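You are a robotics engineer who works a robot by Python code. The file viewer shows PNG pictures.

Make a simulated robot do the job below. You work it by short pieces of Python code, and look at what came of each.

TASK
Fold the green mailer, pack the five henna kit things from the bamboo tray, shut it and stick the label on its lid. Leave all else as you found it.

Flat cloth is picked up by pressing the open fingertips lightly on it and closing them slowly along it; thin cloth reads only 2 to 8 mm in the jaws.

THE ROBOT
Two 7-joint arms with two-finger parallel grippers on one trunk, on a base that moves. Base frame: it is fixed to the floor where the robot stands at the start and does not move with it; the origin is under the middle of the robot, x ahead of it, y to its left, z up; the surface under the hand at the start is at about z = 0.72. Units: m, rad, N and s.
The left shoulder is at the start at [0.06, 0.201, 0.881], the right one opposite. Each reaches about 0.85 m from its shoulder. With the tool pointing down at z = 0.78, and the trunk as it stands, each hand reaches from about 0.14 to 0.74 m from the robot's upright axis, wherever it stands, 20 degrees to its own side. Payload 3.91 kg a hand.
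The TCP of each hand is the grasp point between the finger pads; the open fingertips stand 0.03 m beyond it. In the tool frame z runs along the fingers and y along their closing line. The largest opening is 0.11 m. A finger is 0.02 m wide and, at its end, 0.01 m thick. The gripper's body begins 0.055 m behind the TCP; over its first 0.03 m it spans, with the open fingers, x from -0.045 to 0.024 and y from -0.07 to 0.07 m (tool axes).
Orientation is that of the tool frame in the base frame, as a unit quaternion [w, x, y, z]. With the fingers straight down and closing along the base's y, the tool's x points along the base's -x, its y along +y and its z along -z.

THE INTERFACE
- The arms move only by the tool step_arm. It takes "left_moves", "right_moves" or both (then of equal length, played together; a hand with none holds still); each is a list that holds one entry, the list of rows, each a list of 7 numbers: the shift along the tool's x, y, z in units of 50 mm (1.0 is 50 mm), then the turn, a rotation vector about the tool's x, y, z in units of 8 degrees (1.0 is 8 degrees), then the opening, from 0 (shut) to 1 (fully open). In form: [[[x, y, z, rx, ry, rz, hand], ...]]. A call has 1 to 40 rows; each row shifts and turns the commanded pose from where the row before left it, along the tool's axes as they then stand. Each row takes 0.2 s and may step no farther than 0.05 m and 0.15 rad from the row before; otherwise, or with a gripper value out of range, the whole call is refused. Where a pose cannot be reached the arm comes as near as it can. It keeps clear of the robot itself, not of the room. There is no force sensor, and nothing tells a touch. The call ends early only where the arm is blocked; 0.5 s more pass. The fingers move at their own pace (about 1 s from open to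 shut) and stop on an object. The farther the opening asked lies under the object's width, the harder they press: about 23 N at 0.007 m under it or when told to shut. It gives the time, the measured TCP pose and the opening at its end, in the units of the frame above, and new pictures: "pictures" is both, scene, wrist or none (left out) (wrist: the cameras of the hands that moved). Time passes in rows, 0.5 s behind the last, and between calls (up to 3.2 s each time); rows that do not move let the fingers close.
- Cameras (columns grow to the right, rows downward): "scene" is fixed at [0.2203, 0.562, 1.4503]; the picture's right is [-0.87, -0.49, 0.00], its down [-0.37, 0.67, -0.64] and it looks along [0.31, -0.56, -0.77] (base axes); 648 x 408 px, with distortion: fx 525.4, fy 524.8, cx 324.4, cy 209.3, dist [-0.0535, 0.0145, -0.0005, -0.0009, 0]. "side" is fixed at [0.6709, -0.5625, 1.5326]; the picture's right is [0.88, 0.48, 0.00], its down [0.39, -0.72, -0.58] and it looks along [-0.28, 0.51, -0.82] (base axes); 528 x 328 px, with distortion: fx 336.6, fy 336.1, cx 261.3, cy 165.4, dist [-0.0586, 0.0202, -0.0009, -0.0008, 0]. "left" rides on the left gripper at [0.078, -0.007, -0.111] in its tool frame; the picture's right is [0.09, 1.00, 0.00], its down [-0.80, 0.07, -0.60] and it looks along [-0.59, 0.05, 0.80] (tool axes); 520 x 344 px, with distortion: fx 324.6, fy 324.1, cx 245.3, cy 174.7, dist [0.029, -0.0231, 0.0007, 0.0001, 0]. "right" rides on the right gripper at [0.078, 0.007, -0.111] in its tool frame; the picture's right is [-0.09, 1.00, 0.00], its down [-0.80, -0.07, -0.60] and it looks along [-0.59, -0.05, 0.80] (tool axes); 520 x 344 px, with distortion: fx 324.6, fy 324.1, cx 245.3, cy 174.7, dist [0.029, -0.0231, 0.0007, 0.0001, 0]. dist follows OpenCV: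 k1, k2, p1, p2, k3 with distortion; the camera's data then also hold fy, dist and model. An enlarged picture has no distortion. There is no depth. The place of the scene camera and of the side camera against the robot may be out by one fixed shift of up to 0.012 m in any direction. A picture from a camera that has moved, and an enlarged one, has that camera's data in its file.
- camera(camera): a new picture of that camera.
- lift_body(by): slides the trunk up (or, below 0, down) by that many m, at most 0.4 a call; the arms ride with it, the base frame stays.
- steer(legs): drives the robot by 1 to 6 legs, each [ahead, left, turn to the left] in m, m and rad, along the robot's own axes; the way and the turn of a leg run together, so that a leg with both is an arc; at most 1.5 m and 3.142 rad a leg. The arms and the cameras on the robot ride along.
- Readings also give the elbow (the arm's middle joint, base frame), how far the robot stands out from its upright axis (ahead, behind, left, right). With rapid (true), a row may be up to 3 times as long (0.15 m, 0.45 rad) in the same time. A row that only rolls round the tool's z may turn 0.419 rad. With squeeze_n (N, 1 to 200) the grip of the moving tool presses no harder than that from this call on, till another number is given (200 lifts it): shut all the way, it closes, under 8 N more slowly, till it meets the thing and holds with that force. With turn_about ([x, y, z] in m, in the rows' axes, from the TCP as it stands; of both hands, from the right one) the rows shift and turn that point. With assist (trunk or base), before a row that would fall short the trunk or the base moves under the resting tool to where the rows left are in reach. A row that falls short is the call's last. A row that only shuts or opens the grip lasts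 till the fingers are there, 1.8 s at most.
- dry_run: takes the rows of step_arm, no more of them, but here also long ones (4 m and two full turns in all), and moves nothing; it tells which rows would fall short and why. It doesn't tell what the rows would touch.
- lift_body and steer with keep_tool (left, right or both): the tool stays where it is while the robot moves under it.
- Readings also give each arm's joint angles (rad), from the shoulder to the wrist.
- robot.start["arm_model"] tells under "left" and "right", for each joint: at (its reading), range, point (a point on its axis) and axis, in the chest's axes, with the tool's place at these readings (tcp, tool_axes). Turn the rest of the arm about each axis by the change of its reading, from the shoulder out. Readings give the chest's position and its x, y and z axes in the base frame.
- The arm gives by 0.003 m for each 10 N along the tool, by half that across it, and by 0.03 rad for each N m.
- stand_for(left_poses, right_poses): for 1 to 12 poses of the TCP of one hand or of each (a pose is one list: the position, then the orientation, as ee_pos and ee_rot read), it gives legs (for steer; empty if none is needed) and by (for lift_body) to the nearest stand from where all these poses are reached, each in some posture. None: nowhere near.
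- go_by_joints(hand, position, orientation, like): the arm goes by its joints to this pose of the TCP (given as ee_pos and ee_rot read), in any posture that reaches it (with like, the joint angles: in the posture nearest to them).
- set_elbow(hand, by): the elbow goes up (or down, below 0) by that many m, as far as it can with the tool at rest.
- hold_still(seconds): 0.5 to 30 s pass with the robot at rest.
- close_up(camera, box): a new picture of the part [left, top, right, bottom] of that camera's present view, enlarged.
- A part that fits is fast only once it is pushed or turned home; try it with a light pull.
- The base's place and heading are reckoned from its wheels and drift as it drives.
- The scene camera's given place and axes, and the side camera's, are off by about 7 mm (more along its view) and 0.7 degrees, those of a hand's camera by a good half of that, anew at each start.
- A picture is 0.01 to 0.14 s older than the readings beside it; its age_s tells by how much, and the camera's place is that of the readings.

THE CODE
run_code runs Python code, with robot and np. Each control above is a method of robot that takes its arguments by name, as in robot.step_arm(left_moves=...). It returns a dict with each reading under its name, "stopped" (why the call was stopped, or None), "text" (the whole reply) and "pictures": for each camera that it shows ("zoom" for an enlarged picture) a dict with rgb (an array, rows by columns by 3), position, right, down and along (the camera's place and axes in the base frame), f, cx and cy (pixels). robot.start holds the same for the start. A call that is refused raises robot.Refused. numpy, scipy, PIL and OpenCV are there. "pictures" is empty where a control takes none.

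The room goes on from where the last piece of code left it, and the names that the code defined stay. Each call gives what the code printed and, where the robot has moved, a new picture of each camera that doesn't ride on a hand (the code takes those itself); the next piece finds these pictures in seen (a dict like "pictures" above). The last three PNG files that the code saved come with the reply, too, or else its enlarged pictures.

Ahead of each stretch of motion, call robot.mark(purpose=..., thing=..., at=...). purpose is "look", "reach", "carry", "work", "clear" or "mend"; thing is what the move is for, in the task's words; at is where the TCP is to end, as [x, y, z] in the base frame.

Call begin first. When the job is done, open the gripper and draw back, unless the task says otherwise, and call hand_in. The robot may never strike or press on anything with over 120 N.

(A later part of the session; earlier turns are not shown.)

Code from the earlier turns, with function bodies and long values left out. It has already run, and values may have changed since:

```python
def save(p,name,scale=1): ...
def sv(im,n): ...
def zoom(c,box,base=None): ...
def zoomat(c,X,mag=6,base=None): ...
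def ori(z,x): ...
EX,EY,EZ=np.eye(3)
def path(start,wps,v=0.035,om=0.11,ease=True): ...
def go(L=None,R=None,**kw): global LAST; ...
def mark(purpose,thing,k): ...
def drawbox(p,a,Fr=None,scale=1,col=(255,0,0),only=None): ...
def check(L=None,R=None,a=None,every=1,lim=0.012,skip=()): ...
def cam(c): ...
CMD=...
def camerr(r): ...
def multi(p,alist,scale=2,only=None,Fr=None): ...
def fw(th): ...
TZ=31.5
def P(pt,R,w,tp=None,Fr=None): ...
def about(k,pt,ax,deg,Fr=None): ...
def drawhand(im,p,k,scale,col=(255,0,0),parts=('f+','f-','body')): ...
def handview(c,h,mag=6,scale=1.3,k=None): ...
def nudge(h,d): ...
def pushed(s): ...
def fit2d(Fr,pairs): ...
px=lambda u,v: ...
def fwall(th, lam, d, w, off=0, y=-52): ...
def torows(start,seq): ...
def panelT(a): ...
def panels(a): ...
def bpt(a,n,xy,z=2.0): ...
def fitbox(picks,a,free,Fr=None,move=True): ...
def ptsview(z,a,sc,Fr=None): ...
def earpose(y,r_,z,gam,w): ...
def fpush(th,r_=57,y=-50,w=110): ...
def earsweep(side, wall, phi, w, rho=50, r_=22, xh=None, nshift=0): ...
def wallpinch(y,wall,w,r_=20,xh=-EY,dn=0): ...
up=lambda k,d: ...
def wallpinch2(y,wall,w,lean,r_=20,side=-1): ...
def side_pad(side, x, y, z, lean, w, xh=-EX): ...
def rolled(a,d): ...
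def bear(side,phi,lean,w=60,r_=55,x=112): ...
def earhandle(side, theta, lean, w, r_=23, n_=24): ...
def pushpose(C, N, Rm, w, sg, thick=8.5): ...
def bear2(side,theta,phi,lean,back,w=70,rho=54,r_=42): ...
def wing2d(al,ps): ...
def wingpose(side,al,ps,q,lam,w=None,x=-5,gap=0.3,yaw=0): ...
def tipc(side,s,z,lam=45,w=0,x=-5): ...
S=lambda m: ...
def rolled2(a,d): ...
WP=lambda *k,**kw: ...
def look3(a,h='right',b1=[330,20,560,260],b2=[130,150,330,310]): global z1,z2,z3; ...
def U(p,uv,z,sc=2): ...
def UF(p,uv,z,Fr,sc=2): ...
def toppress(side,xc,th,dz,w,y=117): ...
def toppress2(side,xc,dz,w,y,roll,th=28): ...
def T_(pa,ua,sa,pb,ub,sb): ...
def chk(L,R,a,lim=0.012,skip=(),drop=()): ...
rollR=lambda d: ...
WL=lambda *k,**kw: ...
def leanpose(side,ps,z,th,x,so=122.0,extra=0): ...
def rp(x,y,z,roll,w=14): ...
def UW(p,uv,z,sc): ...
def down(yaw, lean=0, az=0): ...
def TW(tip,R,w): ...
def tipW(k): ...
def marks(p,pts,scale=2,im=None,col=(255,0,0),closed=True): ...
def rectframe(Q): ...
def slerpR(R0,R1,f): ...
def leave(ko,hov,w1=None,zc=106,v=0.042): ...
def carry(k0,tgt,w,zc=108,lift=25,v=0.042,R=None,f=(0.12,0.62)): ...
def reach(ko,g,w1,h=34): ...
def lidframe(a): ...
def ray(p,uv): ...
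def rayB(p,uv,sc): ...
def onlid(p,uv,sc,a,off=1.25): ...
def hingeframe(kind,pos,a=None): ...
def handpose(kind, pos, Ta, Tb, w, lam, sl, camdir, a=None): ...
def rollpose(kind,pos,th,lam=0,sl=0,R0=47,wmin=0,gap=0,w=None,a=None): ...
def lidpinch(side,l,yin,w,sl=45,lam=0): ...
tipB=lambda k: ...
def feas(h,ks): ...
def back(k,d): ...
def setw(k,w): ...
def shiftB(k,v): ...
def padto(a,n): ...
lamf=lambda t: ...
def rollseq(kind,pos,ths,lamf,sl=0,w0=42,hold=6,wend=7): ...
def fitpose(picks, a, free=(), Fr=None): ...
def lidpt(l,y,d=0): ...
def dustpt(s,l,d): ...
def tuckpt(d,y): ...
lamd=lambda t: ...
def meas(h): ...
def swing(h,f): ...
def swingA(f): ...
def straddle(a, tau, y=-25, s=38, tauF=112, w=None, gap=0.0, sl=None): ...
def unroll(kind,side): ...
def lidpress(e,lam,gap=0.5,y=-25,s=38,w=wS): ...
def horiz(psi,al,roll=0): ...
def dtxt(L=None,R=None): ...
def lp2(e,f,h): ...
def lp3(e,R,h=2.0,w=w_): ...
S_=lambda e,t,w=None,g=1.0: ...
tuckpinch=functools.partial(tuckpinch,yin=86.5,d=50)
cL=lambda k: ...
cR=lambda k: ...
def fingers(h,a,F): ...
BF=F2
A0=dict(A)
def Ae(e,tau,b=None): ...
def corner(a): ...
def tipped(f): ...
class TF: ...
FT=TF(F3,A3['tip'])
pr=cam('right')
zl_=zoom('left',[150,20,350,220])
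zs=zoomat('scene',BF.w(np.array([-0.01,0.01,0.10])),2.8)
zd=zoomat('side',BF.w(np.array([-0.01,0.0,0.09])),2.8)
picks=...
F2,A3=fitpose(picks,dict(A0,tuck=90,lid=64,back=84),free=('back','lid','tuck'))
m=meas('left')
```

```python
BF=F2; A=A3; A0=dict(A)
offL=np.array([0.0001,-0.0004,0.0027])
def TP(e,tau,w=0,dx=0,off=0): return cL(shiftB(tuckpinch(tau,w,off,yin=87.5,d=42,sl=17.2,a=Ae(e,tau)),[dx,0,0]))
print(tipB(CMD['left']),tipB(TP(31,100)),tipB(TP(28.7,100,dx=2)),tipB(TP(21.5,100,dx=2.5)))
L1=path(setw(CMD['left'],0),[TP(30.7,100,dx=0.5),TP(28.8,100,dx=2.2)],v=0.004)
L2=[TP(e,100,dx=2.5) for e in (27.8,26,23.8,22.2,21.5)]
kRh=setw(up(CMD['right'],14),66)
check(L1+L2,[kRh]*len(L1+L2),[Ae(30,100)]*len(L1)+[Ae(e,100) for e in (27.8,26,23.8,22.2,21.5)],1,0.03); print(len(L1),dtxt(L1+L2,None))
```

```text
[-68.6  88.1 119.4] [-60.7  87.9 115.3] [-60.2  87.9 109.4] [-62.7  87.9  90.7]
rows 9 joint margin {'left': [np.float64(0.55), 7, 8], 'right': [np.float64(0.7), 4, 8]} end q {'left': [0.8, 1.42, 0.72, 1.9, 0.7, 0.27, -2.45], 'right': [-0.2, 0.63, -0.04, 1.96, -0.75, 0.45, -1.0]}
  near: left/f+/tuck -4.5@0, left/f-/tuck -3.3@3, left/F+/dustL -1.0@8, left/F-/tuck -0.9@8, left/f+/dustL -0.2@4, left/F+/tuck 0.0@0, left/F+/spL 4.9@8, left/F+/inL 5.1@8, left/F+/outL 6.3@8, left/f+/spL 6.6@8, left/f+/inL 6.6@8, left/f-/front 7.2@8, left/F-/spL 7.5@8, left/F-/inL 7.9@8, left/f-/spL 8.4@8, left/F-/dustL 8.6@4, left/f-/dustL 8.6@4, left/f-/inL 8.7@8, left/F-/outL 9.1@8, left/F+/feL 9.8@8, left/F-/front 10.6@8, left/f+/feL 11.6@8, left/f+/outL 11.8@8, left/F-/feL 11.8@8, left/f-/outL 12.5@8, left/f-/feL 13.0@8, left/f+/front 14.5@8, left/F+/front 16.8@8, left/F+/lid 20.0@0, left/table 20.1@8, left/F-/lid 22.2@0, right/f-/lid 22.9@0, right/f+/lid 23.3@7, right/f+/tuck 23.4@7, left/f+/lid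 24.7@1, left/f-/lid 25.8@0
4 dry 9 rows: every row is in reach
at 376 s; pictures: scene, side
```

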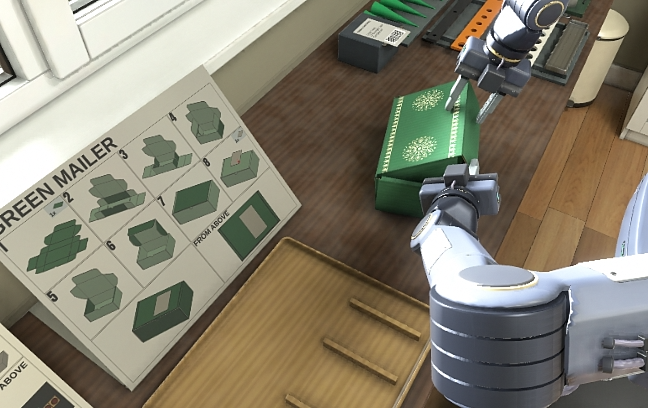

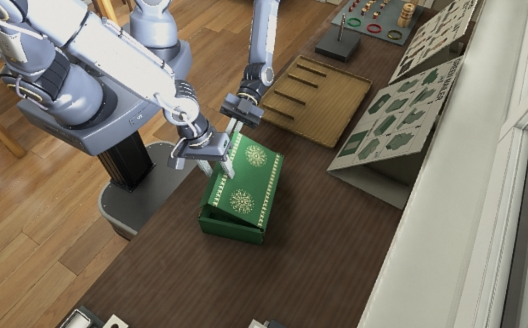

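```python
mark('mend','green mailer: lead the tuck flap in behind the front wall',L2[-1])
kl=setw(CMD['left'],0)
Lq=[kl]*3+L1; Rq=padto([setw(up(CMD['right'],7),66),kRh],len(Lq))
r=go(Lq,Rq); A=Ae(28.8,100)
pr=cam('right'); zl_=zoom('left',[190,0,330,110]); zs=zoomat('scene',BF.w(np.array([-0.01,0.01,0.10])),2.8); zd=zoomat('side',BF.w(np.array([-0.01,0.0,0.09])),2.8)
sv(drawbox(zd,A,scale=2,only=['lid','tuck','outR','back']),'a.png'); sv(drawbox(zl_,A,scale=2,only=['tuck','front']),'c.png'); sv(drawbox(zs,A,scale=2,only=['lid','tuck','back','outL']),'b.png')
```

```text
left tip(box mm) [-59.5  88.5 113.2] err mm [ 0.5 -0.8  2.8] err deg [-0.5  0.3 -0.3] w 2.0 q [ 0.69  1.3   0.63  1.89  0.89  0.41 -2.41]
right tip(box mm) [-46.5 -19.8 153.3] err mm [-0.2  0.8 -0.6] err deg [ 0.2  0.3 -0. ] w 66.3 q [-0.21  0.63 -0.04  1.96 -0.74  0.45 -1.  ]
t 377.5 stopped None chest z 1.0707
at 377 s; pictures: scene, side, a.png, c.png, b.png
```

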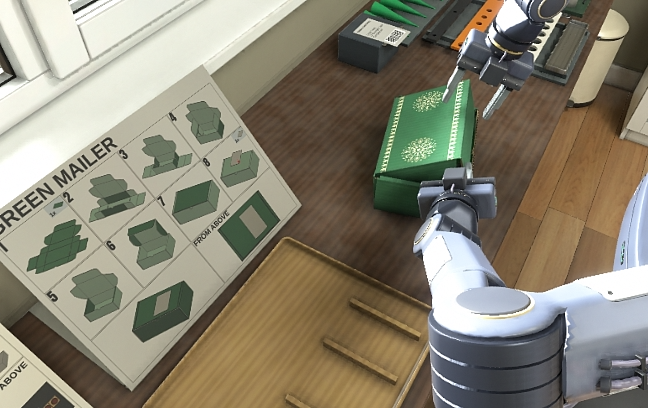

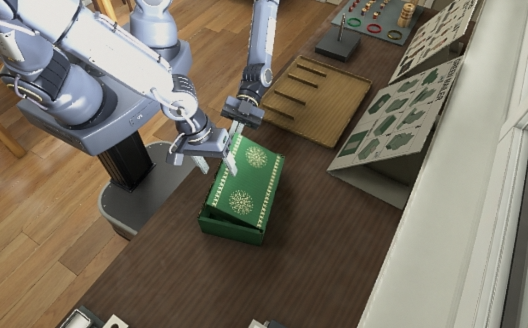

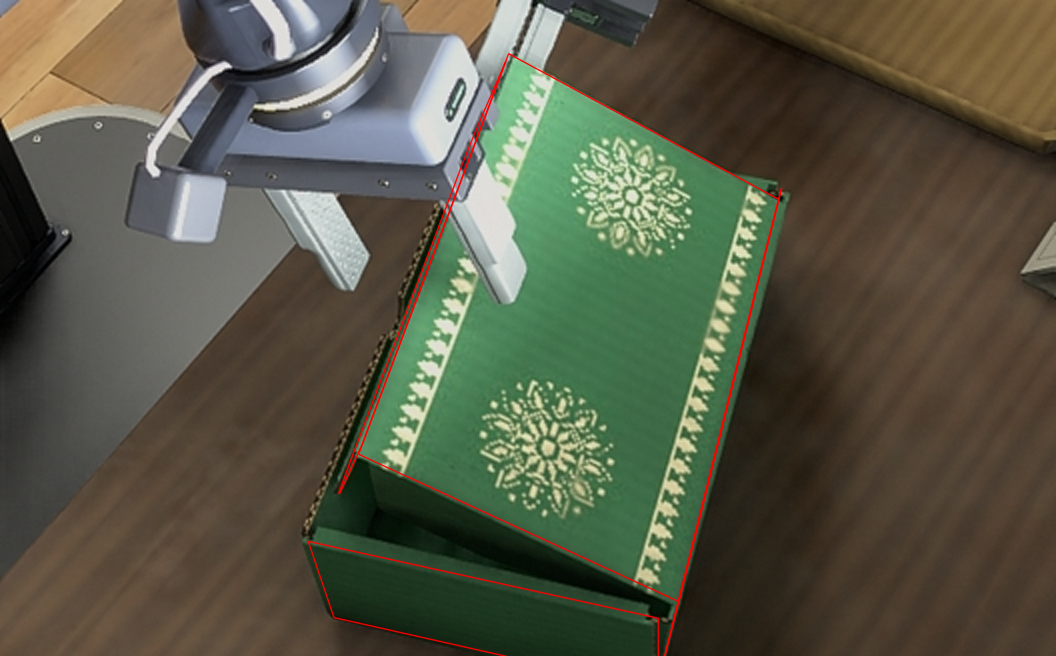

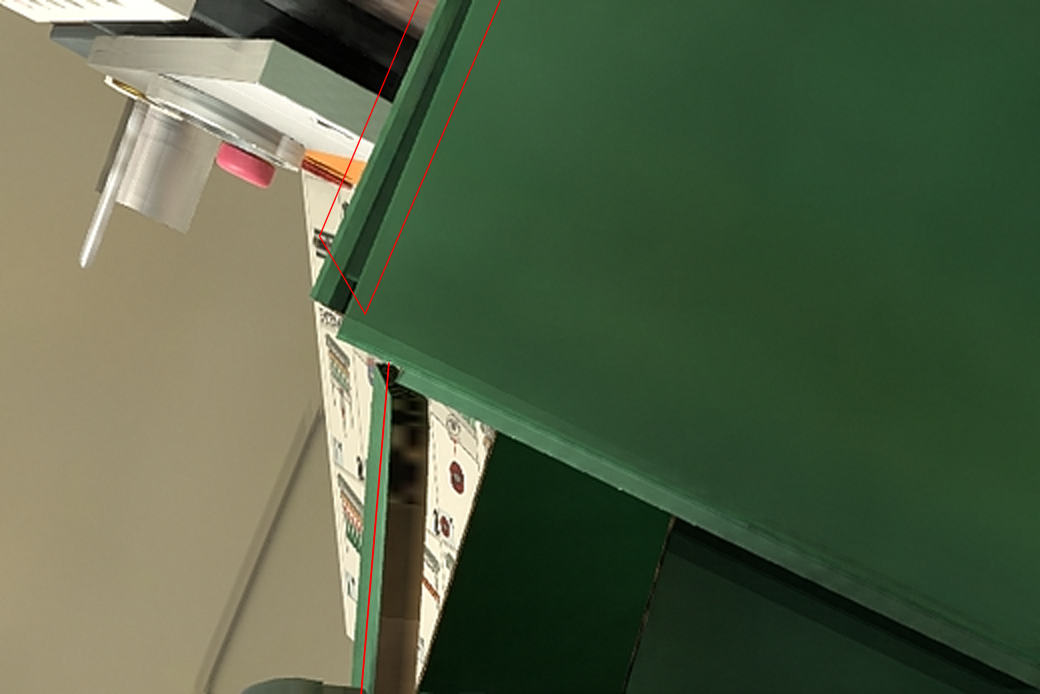

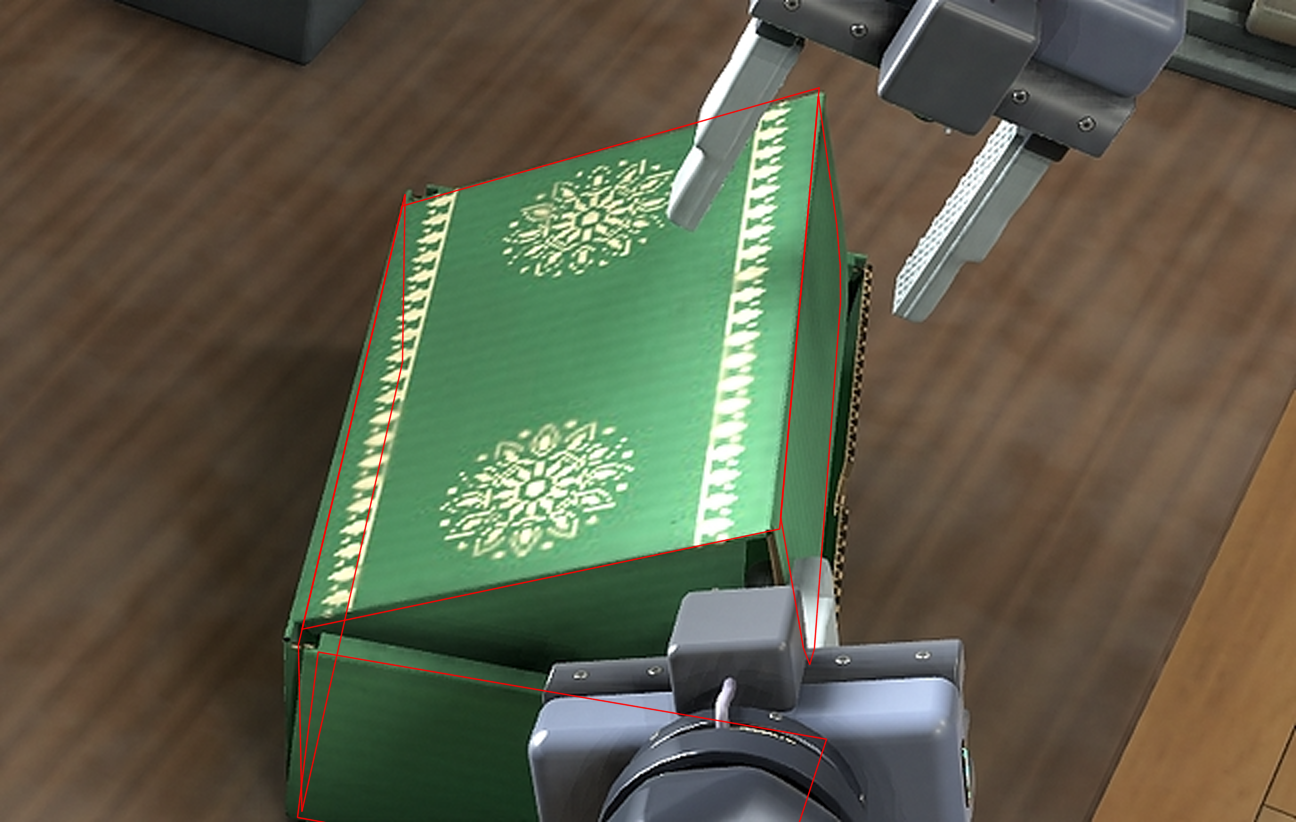

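```python
zr=zoom('right',[240,0,420,120]); sv(drawbox(zr,A,scale=2,only=['tuck','front']),'a.png')
z3=zoomat('side',BF.w(np.array([-0.075,-0.08,0.09])),6); save(z3,'b.png',2)
```

```text
at 377 s; pictures: a.png, b.png
```

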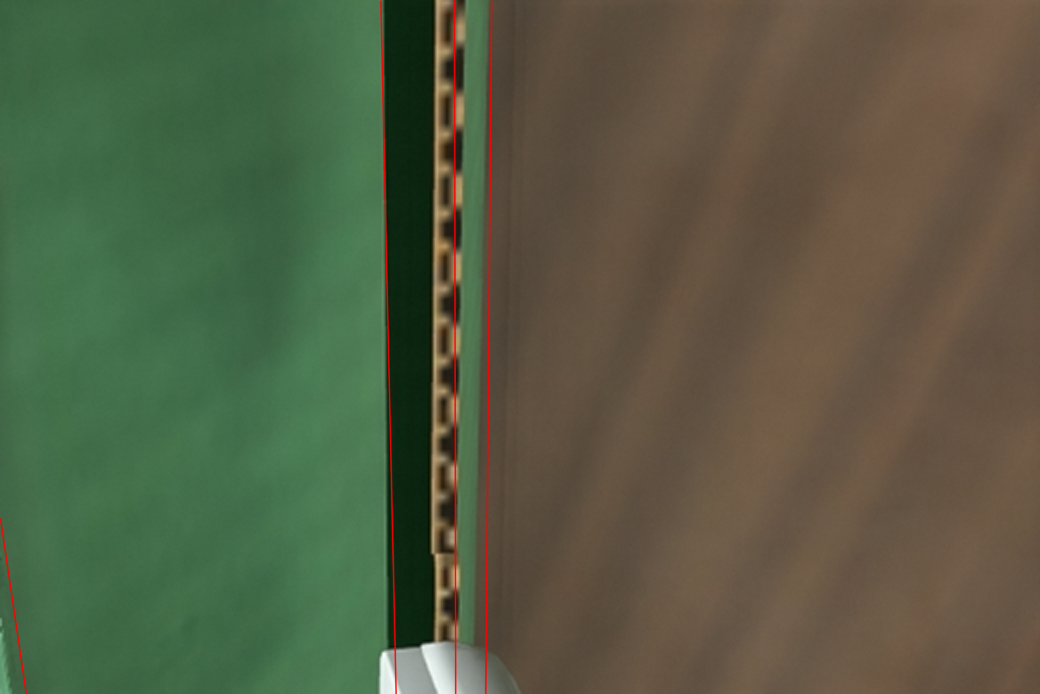

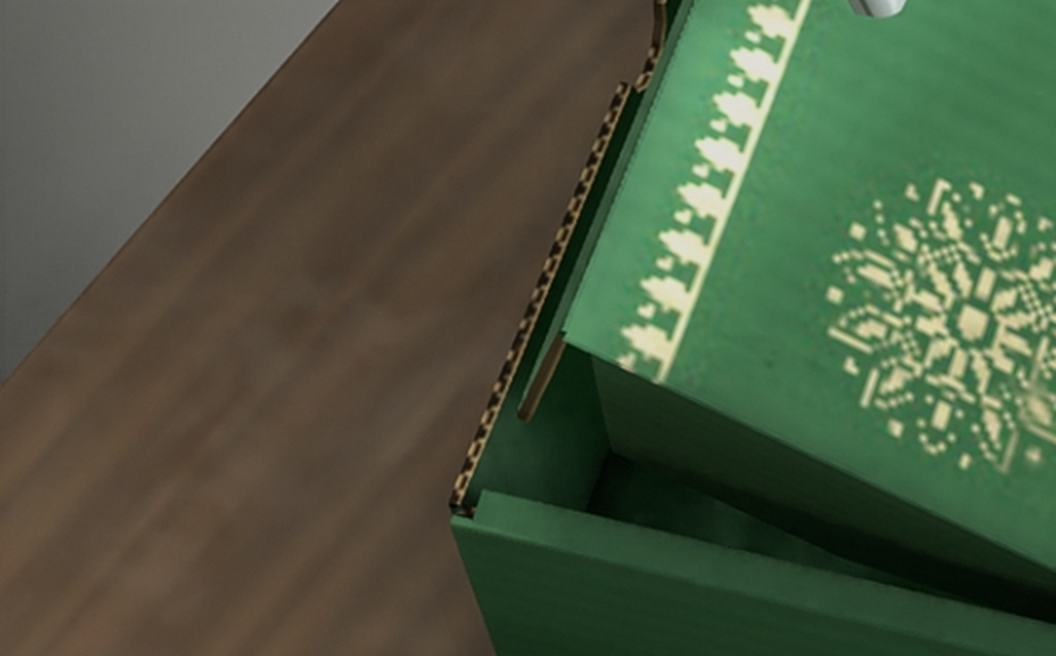

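```python
Rdn=ori(-EZ,-EY)
def lidtip(e,h=1.25,l=134,y=-12,R=Rdn,a=None,dx=2.0):
    H,u,n=lidframe(a or Ae(e,100)); return cR(P(H+l*u+y*EY-h*n+dx*EX,R,0,tp=(0,8.5,TZ)))   # front edge of the shut fingertips
kRp=lidtip(21.5,h=7); print(tipB(CMD['right']),tipB(kRp))
Rq=path(CMD['right'],[setw(up(lidtip(28.8,h=16),0),10),kRp],v=0.008,om=0.06)
print([tipB(k) for k in Rq],[round(k[2]*1000) for k in Rq])
Lq=padto(L2,len(Rq)); Rq=padto(Rq,len(Lq))
As=[Ae(e,100) for e in padto([27.8,26,23.8,22.2,21.5],len(Lq))]
print(chk(Lq,Rq,As,0.025,drop=('left/f','left/F')))
```

```text
[-45.7 -20.7 152.5] [-27.8 -12.1 135. ]
[array([-40.8, -19.4, 153.5]), array([-33.8, -17.4, 154.7]), array([-26.2, -15.2, 156. ]), array([-19.7, -13.3, 157.1]), array([-15.9, -12.2, 157.9]), array([-16.2, -12.1, 156.6]), array([-19.9, -12. , 149.3]), array([-24.7, -12. , 140.4]), array([-27.8, -12.1, 135. ])] [56, 45, 35, 25, 15, 8, 6, 3, 0]
['right/f+/tuck 8.1@1', 'right/f+/lid 8.2@1', 'right/f-/lid 13.2@8', 'left/table 20.1@4', 'right/F+/lid 24.2@8', 'right/F+/tuck 24.3@8']
at 377 s; pictures: none, as the robot has not moved
```

```python
Rq=[up(setw(k,w),dz) for k,w,dz in zip(Rq,padto([60,45,0],len(Rq)),padto([3,3,2,1,0],len(Rq)))]
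r=go(Lq,Rq); A=Ae(21.5,100)
pr=cam('right'); pl=cam('left'); zs=zoomat('scene',BF.w(np.array([-0.01,0.01,0.09])),2.8); zd=zoomat('side',BF.w(np.array([-0.01,0.0,0.09])),2.8)
sv(drawbox(zd,A,scale=2,only=['lid','tuck','outR','back']),'a.png'); sv(drawbox(pl,A,scale=2,only=['tuck','front','lid','outL']),'c.png'); sv(drawbox(zs,A,scale=2,only=['lid','tuck','back','outL']),'b.png')
```

```text
left tip(box mm) [-62.3  87.9  93.7] err mm [ 0.4 -1.4  2.2] err deg [-0.6  0.4 -0.2] w 2.0 q [ 0.76  1.39  0.67  1.9   0.85  0.32 -2.56]
right tip(box mm) [-26.6 -12.  136.9] err mm [1.3 0.1 0.4] err deg [-0.1  0.2  0. ] w 0.0 q [-0.13  0.82  0.1   1.65 -0.57  0.84 -1.22]
t 379.6 stopped None chest z 1.0707
at 380 s; pictures: scene, side, a.png, c.png, b.png
```

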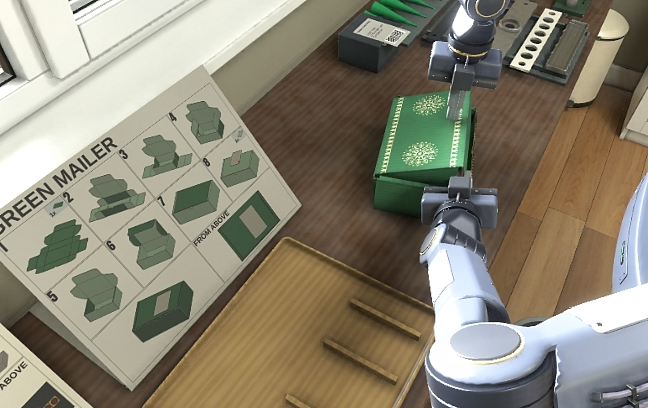

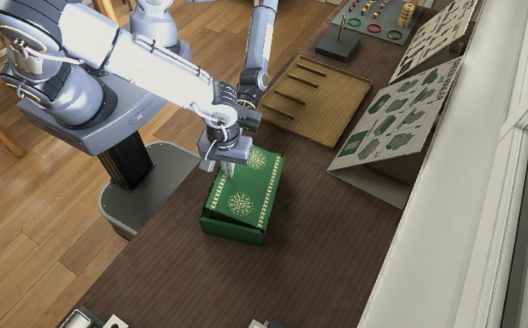

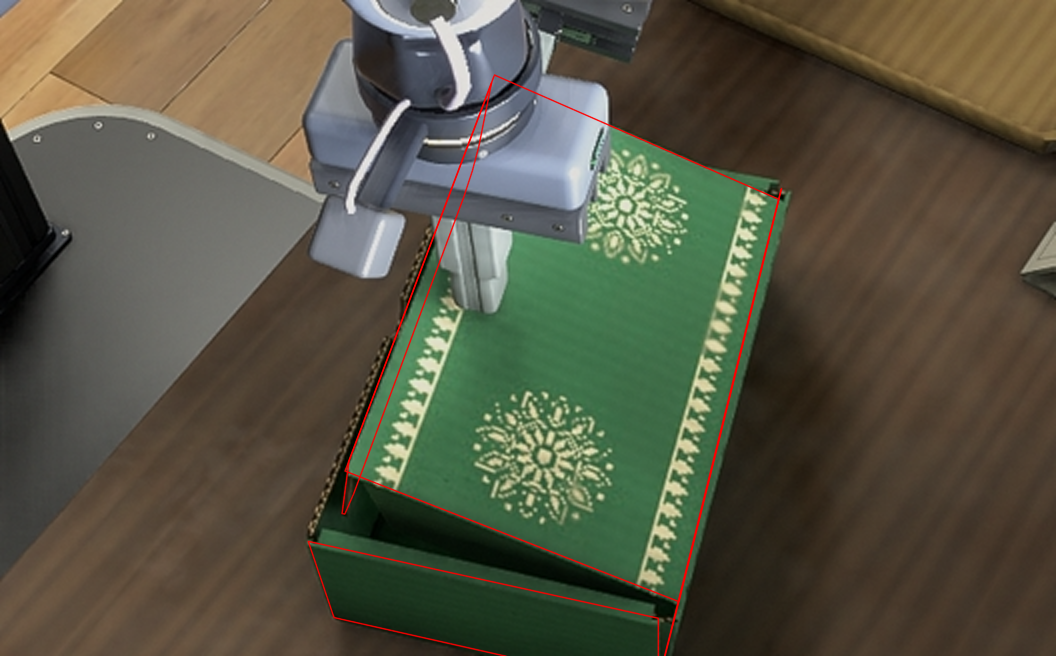

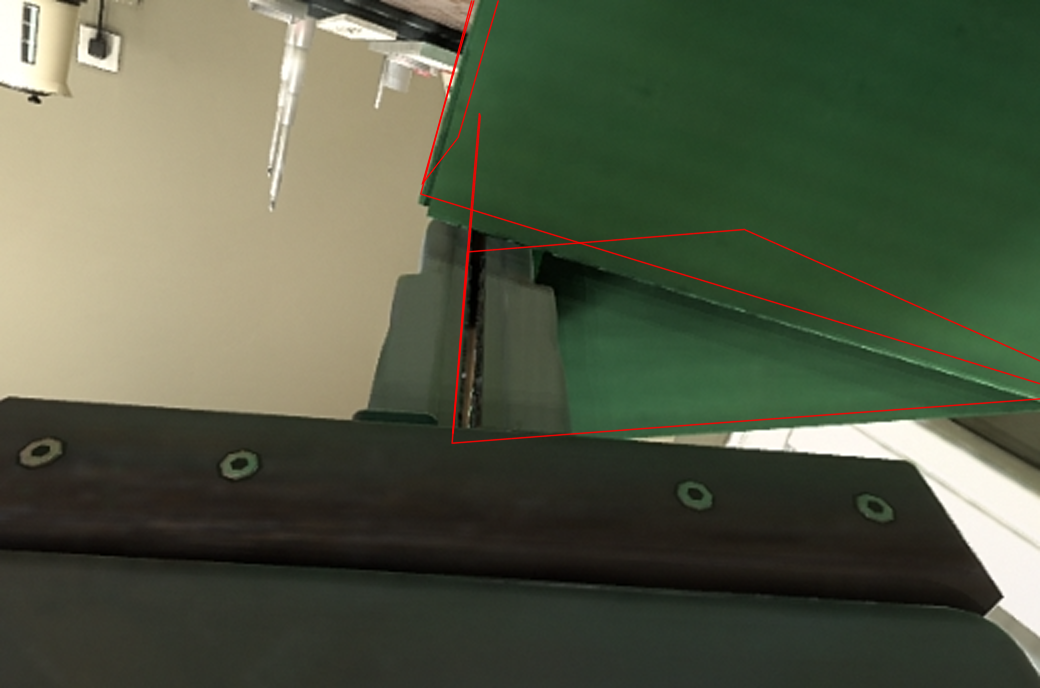

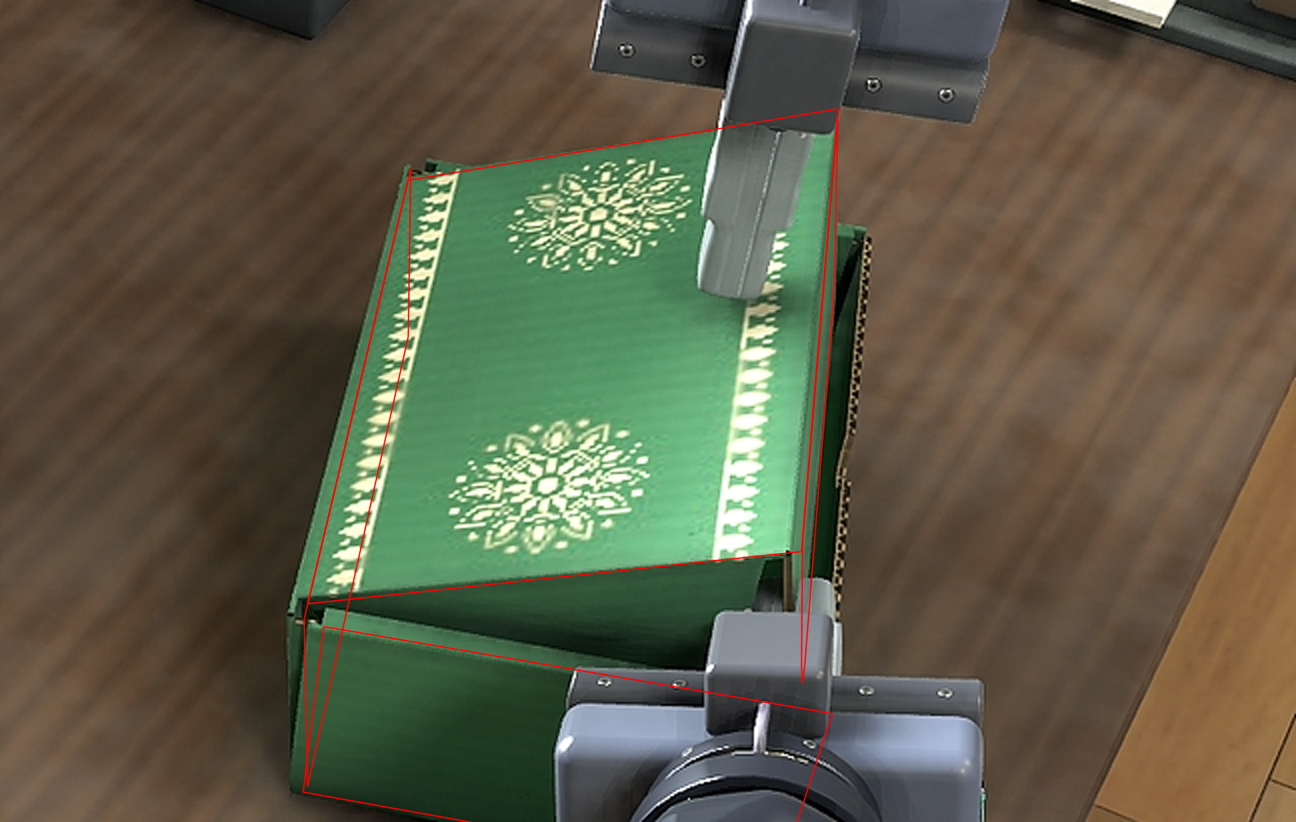

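```python
kr1=TP(21.5,96.5,0,dx=2.5); kr2=TP(21.5,96.3,9,dx=2.5,off=1.3)
Lq=[TP(21.5,98.3,0,dx=2.5),setw(kr2,0),kr2,kr2]
Lo=path(kr2,[back(kr2,28),up(back(kr2,58),14)],v=0.016)
print(chk(Lq+Lo,None,Ae(21.5,96.3),0.025,drop=('left/f','left/F','right/')))
mark('clear','green mailer: let go of the tuck flap',Lo[-1])
r=go(Lq+Lo,None); A=Ae(21.5,96.3)
pl=cam('left'); zs=zoomat('scene',BF.w(np.array([-0.01,0.01,0.09])),2.8); zd=zoomat('side',BF.w(np.array([-0.01,0.0,0.09])),2.8)
sv(drawbox(zd,A,scale=2,only=['lid','tuck','outR','back']),'a.png'); sv(drawbox(zs,A,scale=2,only=['lid','back','outL']),'b.png')
```

```text
['left/table 20.1@0', 'left/cam/tray 24.5@5']
left tip(box mm) [-61.2 146.3 125.6] err mm [0.8 1.6 2.9] err deg [-0.1  0.1 -0. ] w 9.8 q [ 0.81  1.17  0.6   1.98  0.83  0.49 -2.44]
right tip(box mm) [-26.5 -11.9 136.7] err mm [1.4 0.2 0.2] err deg [-0.1  0.1  0. ] w 0.0 q [-0.13  0.82  0.1   1.65 -0.58  0.84 -1.22]
t 382.1 stopped None chest z 1.0705
at 382 s; pictures: scene, side, a.png, b.png
```

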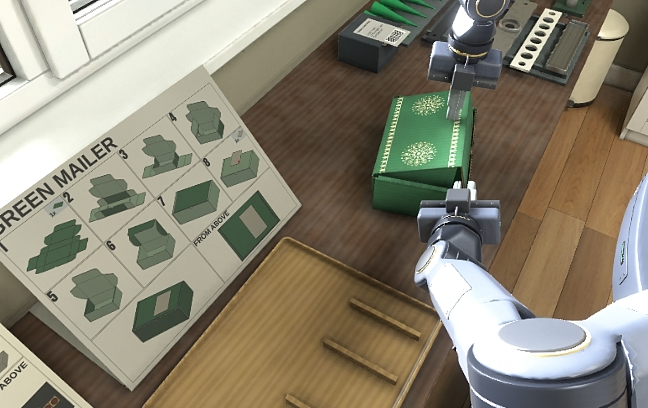

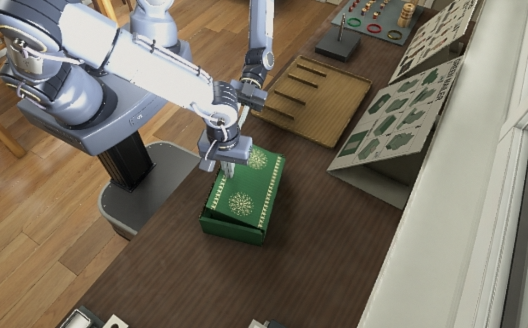

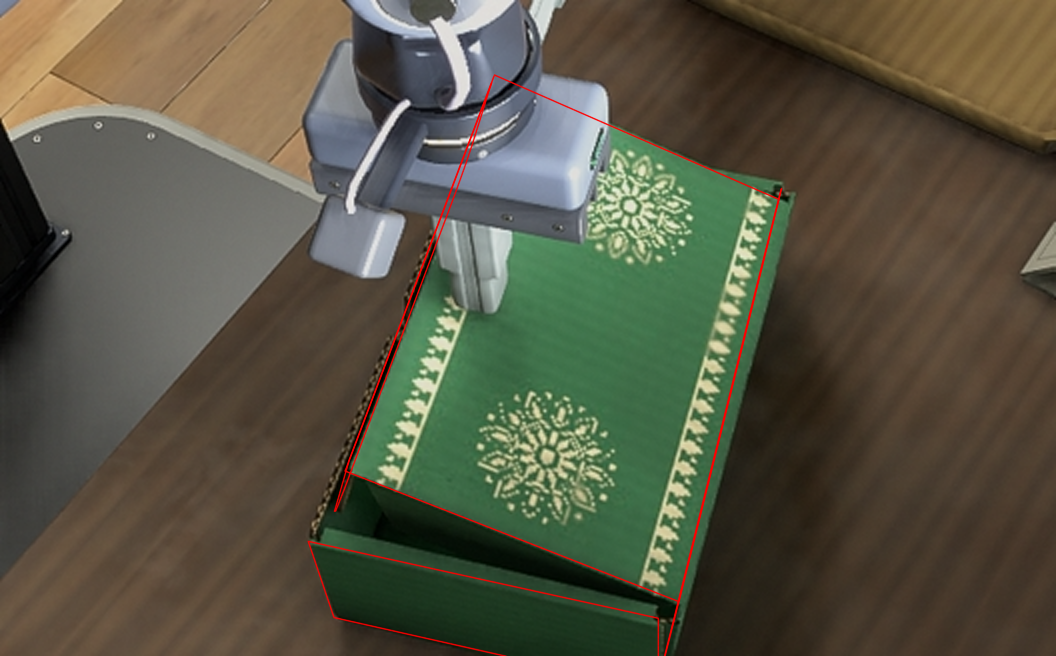

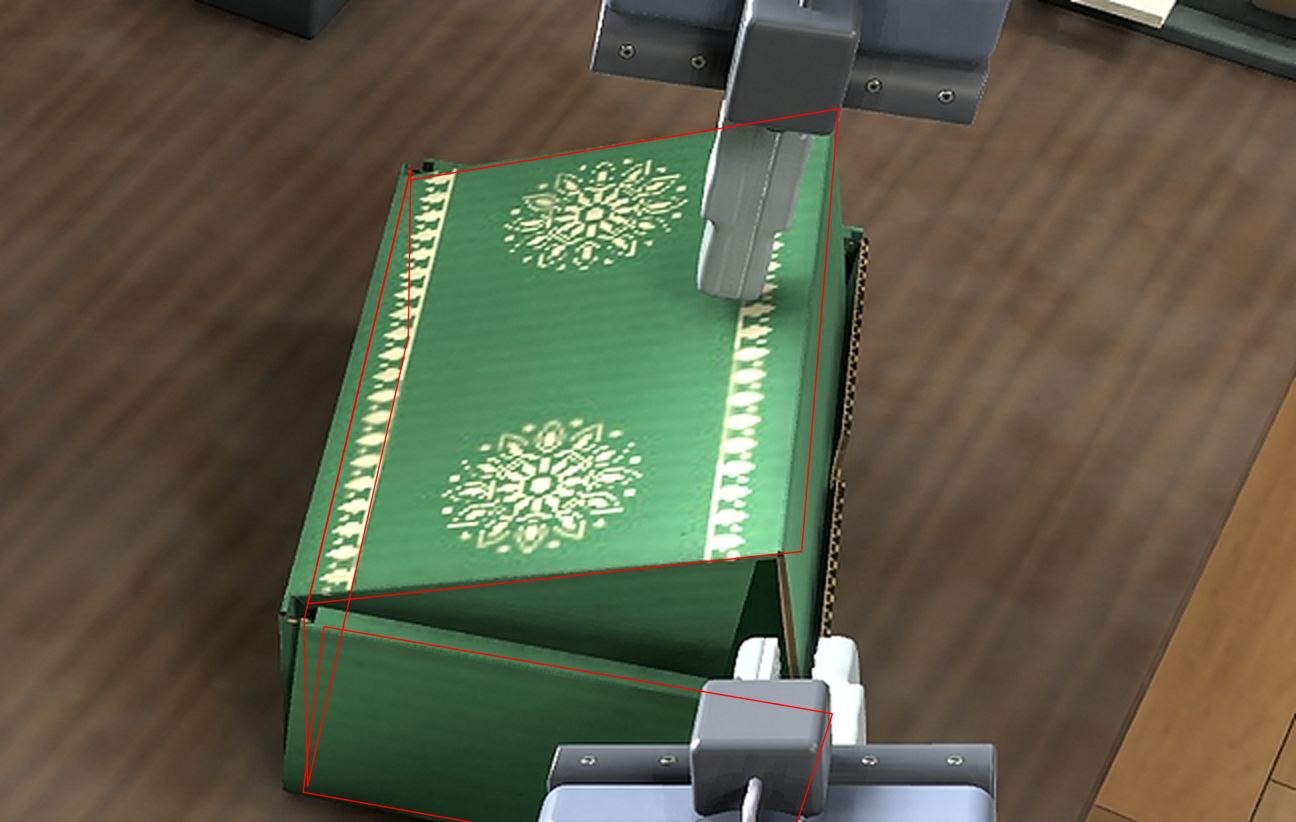

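```python
picks=[(zd,2,lidpt(152.5,-110.5,-0.5),(352,471)),(zd,2,(-78.7,-121.5,79.5),(308,543)),(zd,2,(-78,-121.2,1),(335,616)),(zd,2,lidpt(1,-110.5,-0.5),(683,603)),
       (zs,2,lidpt(152.5,110.5,-0.5),(779,552)),(zs,2,(78,121.2,1),(286,790)),(zs,2,lidpt(1,110.5,-0.5),(290,598)),(zs,2,(-78.7,-121.5,79.5),(865,230))]
F2,A3=fitpose(picks,A,free=('back','lid')); BF=F2; A=A3; A0=dict(A); e4=180-A['back']-A['lid']
print(F2.o,np.degrees(F2.a),A['back'],e4)
offR=np.array([0.0013,0.0002,0.0]); 
def Ap(e): return Ae(e,np.interp(e,[0,21],[83,96]),np.interp(e,[0,e4],[A0['back']+2.5,A0['back']]))
es=[e4-0.5,e4-4,e4-8.5,8,4,1,-1.2,-2.6]
Rq=[lidtip(e,a=Ap(e),dx=0,l=137) for e in es]
print(tipB(CMD['right']),[tipB(k) for k in Rq])
mark('work','green mailer: press the lid home',Rq[-1])
r=go(None,Rq+[Rq[-1]]); A=Ap(-1)
zs=zoomat('scene',BF.w(np.array([-0.01,0.01,0.07])),2.8); sv(drawbox(zs,A,scale=2,only=['lid','back','outL']),'a.png')
k0=CMD['right']; Ru=[up(k0,5),up(k0,14),up(k0,24)]
mark('clear','green mailer: lift off the lid',Ru[-1])
r=go(None,Ru)
zs=zoomat('scene',BF.w(np.array([-0.01,0.01,0.07])),2.8); zd=zoomat('side',BF.w(np.array([-0.01,0.0,0.07])),2.8)
sv(drawbox(zs,A,scale=2,only=['lid','back','outL']),'b.png'); sv(drawbox(zd,A,scale=2,only=['lid','outR','back']),'c.png')
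```

```text
[ 2.68  1.24 -0.88 -1.46  1.74] [-1.  -1.1  0.5 -2.1  0.6  0.3 -0.3  1.1  0.2  0.1  1.7  0.1 -1.1 -0.5 -1.1 -1.4]
[ 0.4008 -0.1755  0.718 ] 14.621636434017887 82.934770751624 21.219045090154026
[-30.6 -13.  135. ] [array([-34. , -11.9, 128.3]), array([-37.3, -11.9, 120.5]), array([-40.9, -11.9, 110.2]), array([-43.8, -11.9,  99.2]), array([-45.5, -11.9,  89.8]), array([-46.4, -11.9,  82.6]), array([-46.6, -11.9,  77.4]), array([-46.5, -11.9,  74. ])]
left tip(box mm) [-66.7 144.7 126. ] err mm [0.4 1.5 3.3] err deg [-0.1  0.1 -0. ] w 9.8 q [ 0.81  1.18  0.6   1.98  0.83  0.49 -2.44]
right tip(box mm) [-45.4 -10.2  77.3] err mm [1.1 1.7 1.8] err deg [0.  0.  0.2] w 0.0 q [-0.12  0.91  0.04  1.71 -0.64  0.67 -1.14]
t 384.0 stopped None chest z 1.071
left tip(box mm) [-66.3 144.6 125.9] err mm [0.8 1.4 3.2] err deg [-0.1  0.1 -0. ] w 9.8 q [ 0.81  1.17  0.6   1.98  0.83  0.49 -2.44]
right tip(box mm) [-46.5 -10.1  98.9] err mm [ 0.   1.8 -0.6] err deg [-0.1  0.1  0.2] w 0.0 q [-0.13  0.86  0.06  1.72 -0.62  0.72 -1.16]
t 385.0 stopped None chest z 1.0714
at 385 s; pictures: scene, side, a.png, b.png, c.png
```

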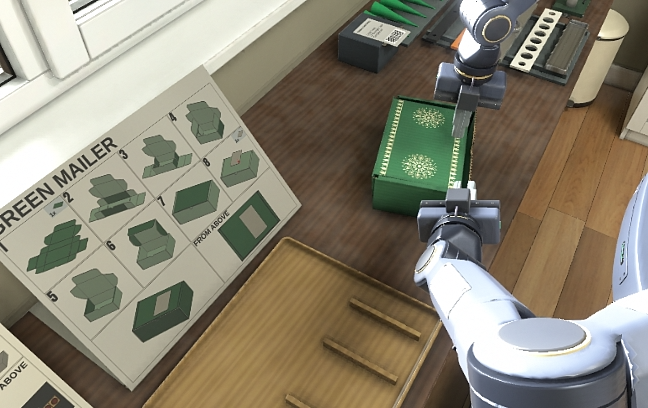

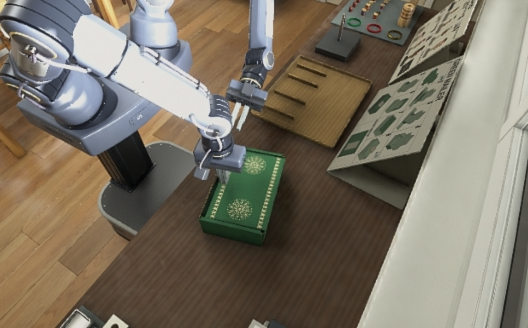

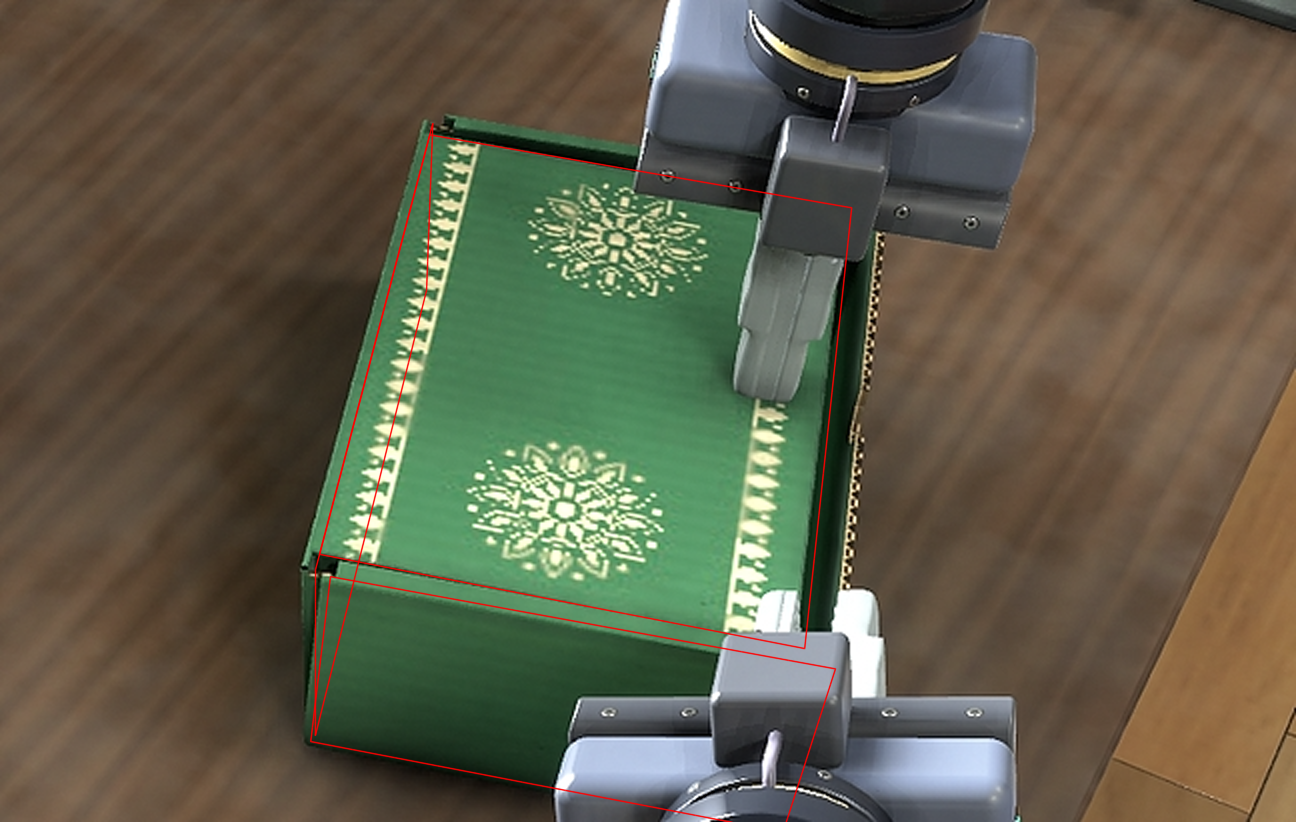

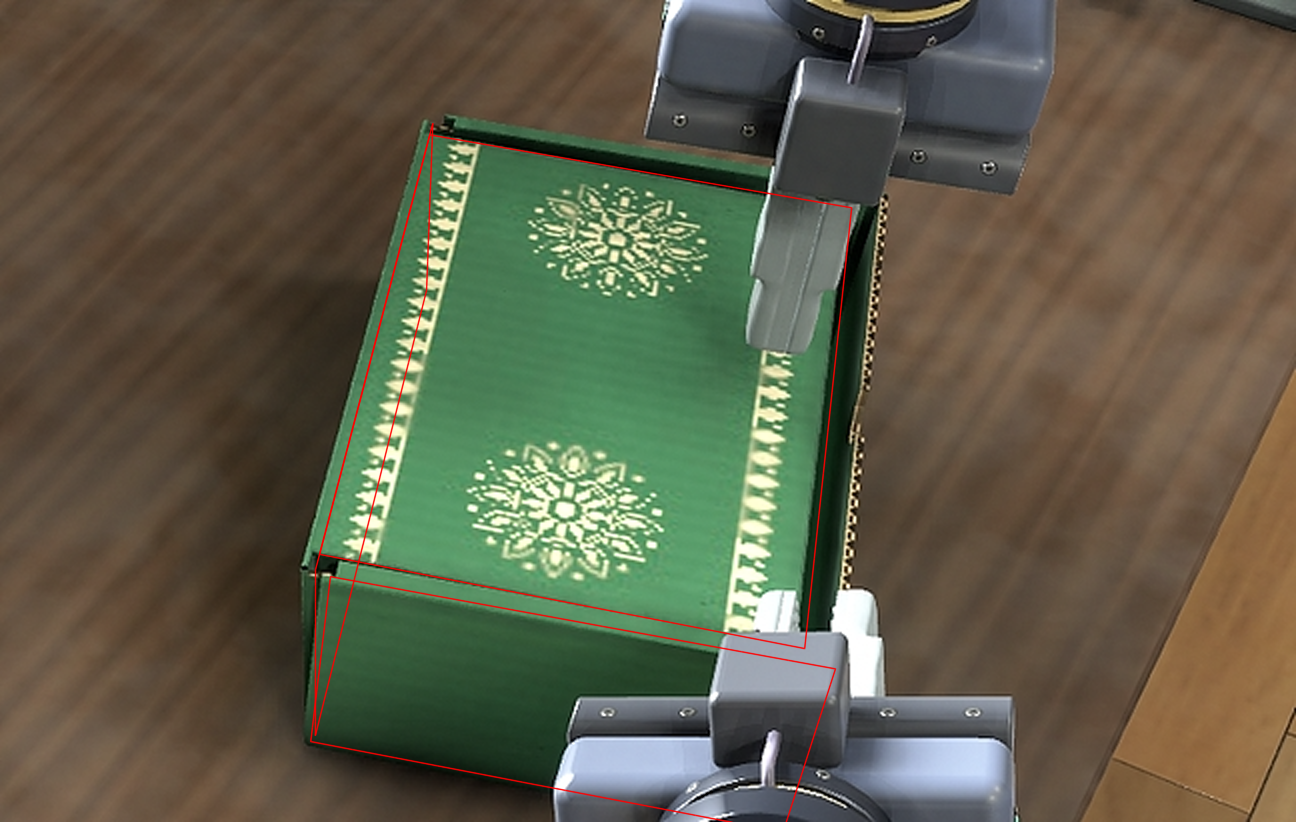

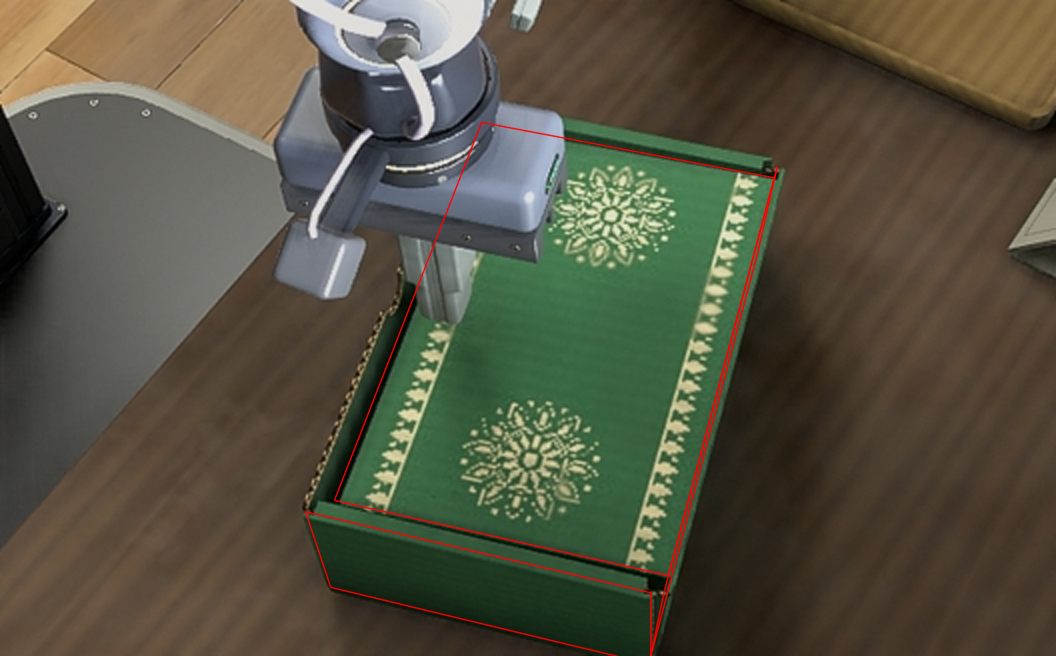

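```python
def LT(x,z,y=-12): return cR(P((x,y,z),Rdn,0))
Rq=[LT(-45,86),LT(-45,77),LT(-45,72),LT(-45.5,71.2),LT(-48,71.2),LT(-51,71.4),LT(-53.5,71.6),LT(-55,71.8),LT(-55,71.8)]
mark('work','green mailer: square the back wall so the lid meets the front wall',Rq[-1])
r=go(None,Rq)
zs=zoomat('scene',BF.w(np.array([-0.01,0.01,0.07])),2.8); sv(drawbox(zs,Ae(-1,88,89),scale=2,only=['lid','back','outL']),'a.png')
zd=zoomat('side',BF.w(np.array([-0.01,0.0,0.07])),2.8); sv(drawbox(zd,Ae(-1,88,89),scale=2,only=['lid','outR','back']),'c.png')
```

```text
left tip(box mm) [-66.3 144.9 125.8] err mm [0.9 1.7 3. ] err deg [-0.4 -0.  -0.2] w 9.8 q [ 0.81  1.18  0.6   1.98  0.83  0.49 -2.44]
right tip(box mm) [-51.2 -10.2  78.3] err mm [4.8 1.7 5. ] err deg [ 0.  -0.6  0.2] w 0.0 q [-0.13  0.9   0.03  1.75 -0.65  0.64 -1.13]
t 386.9 stopped None chest z 1.0715
at 387 s; pictures: scene, side, a.png, c.png
```

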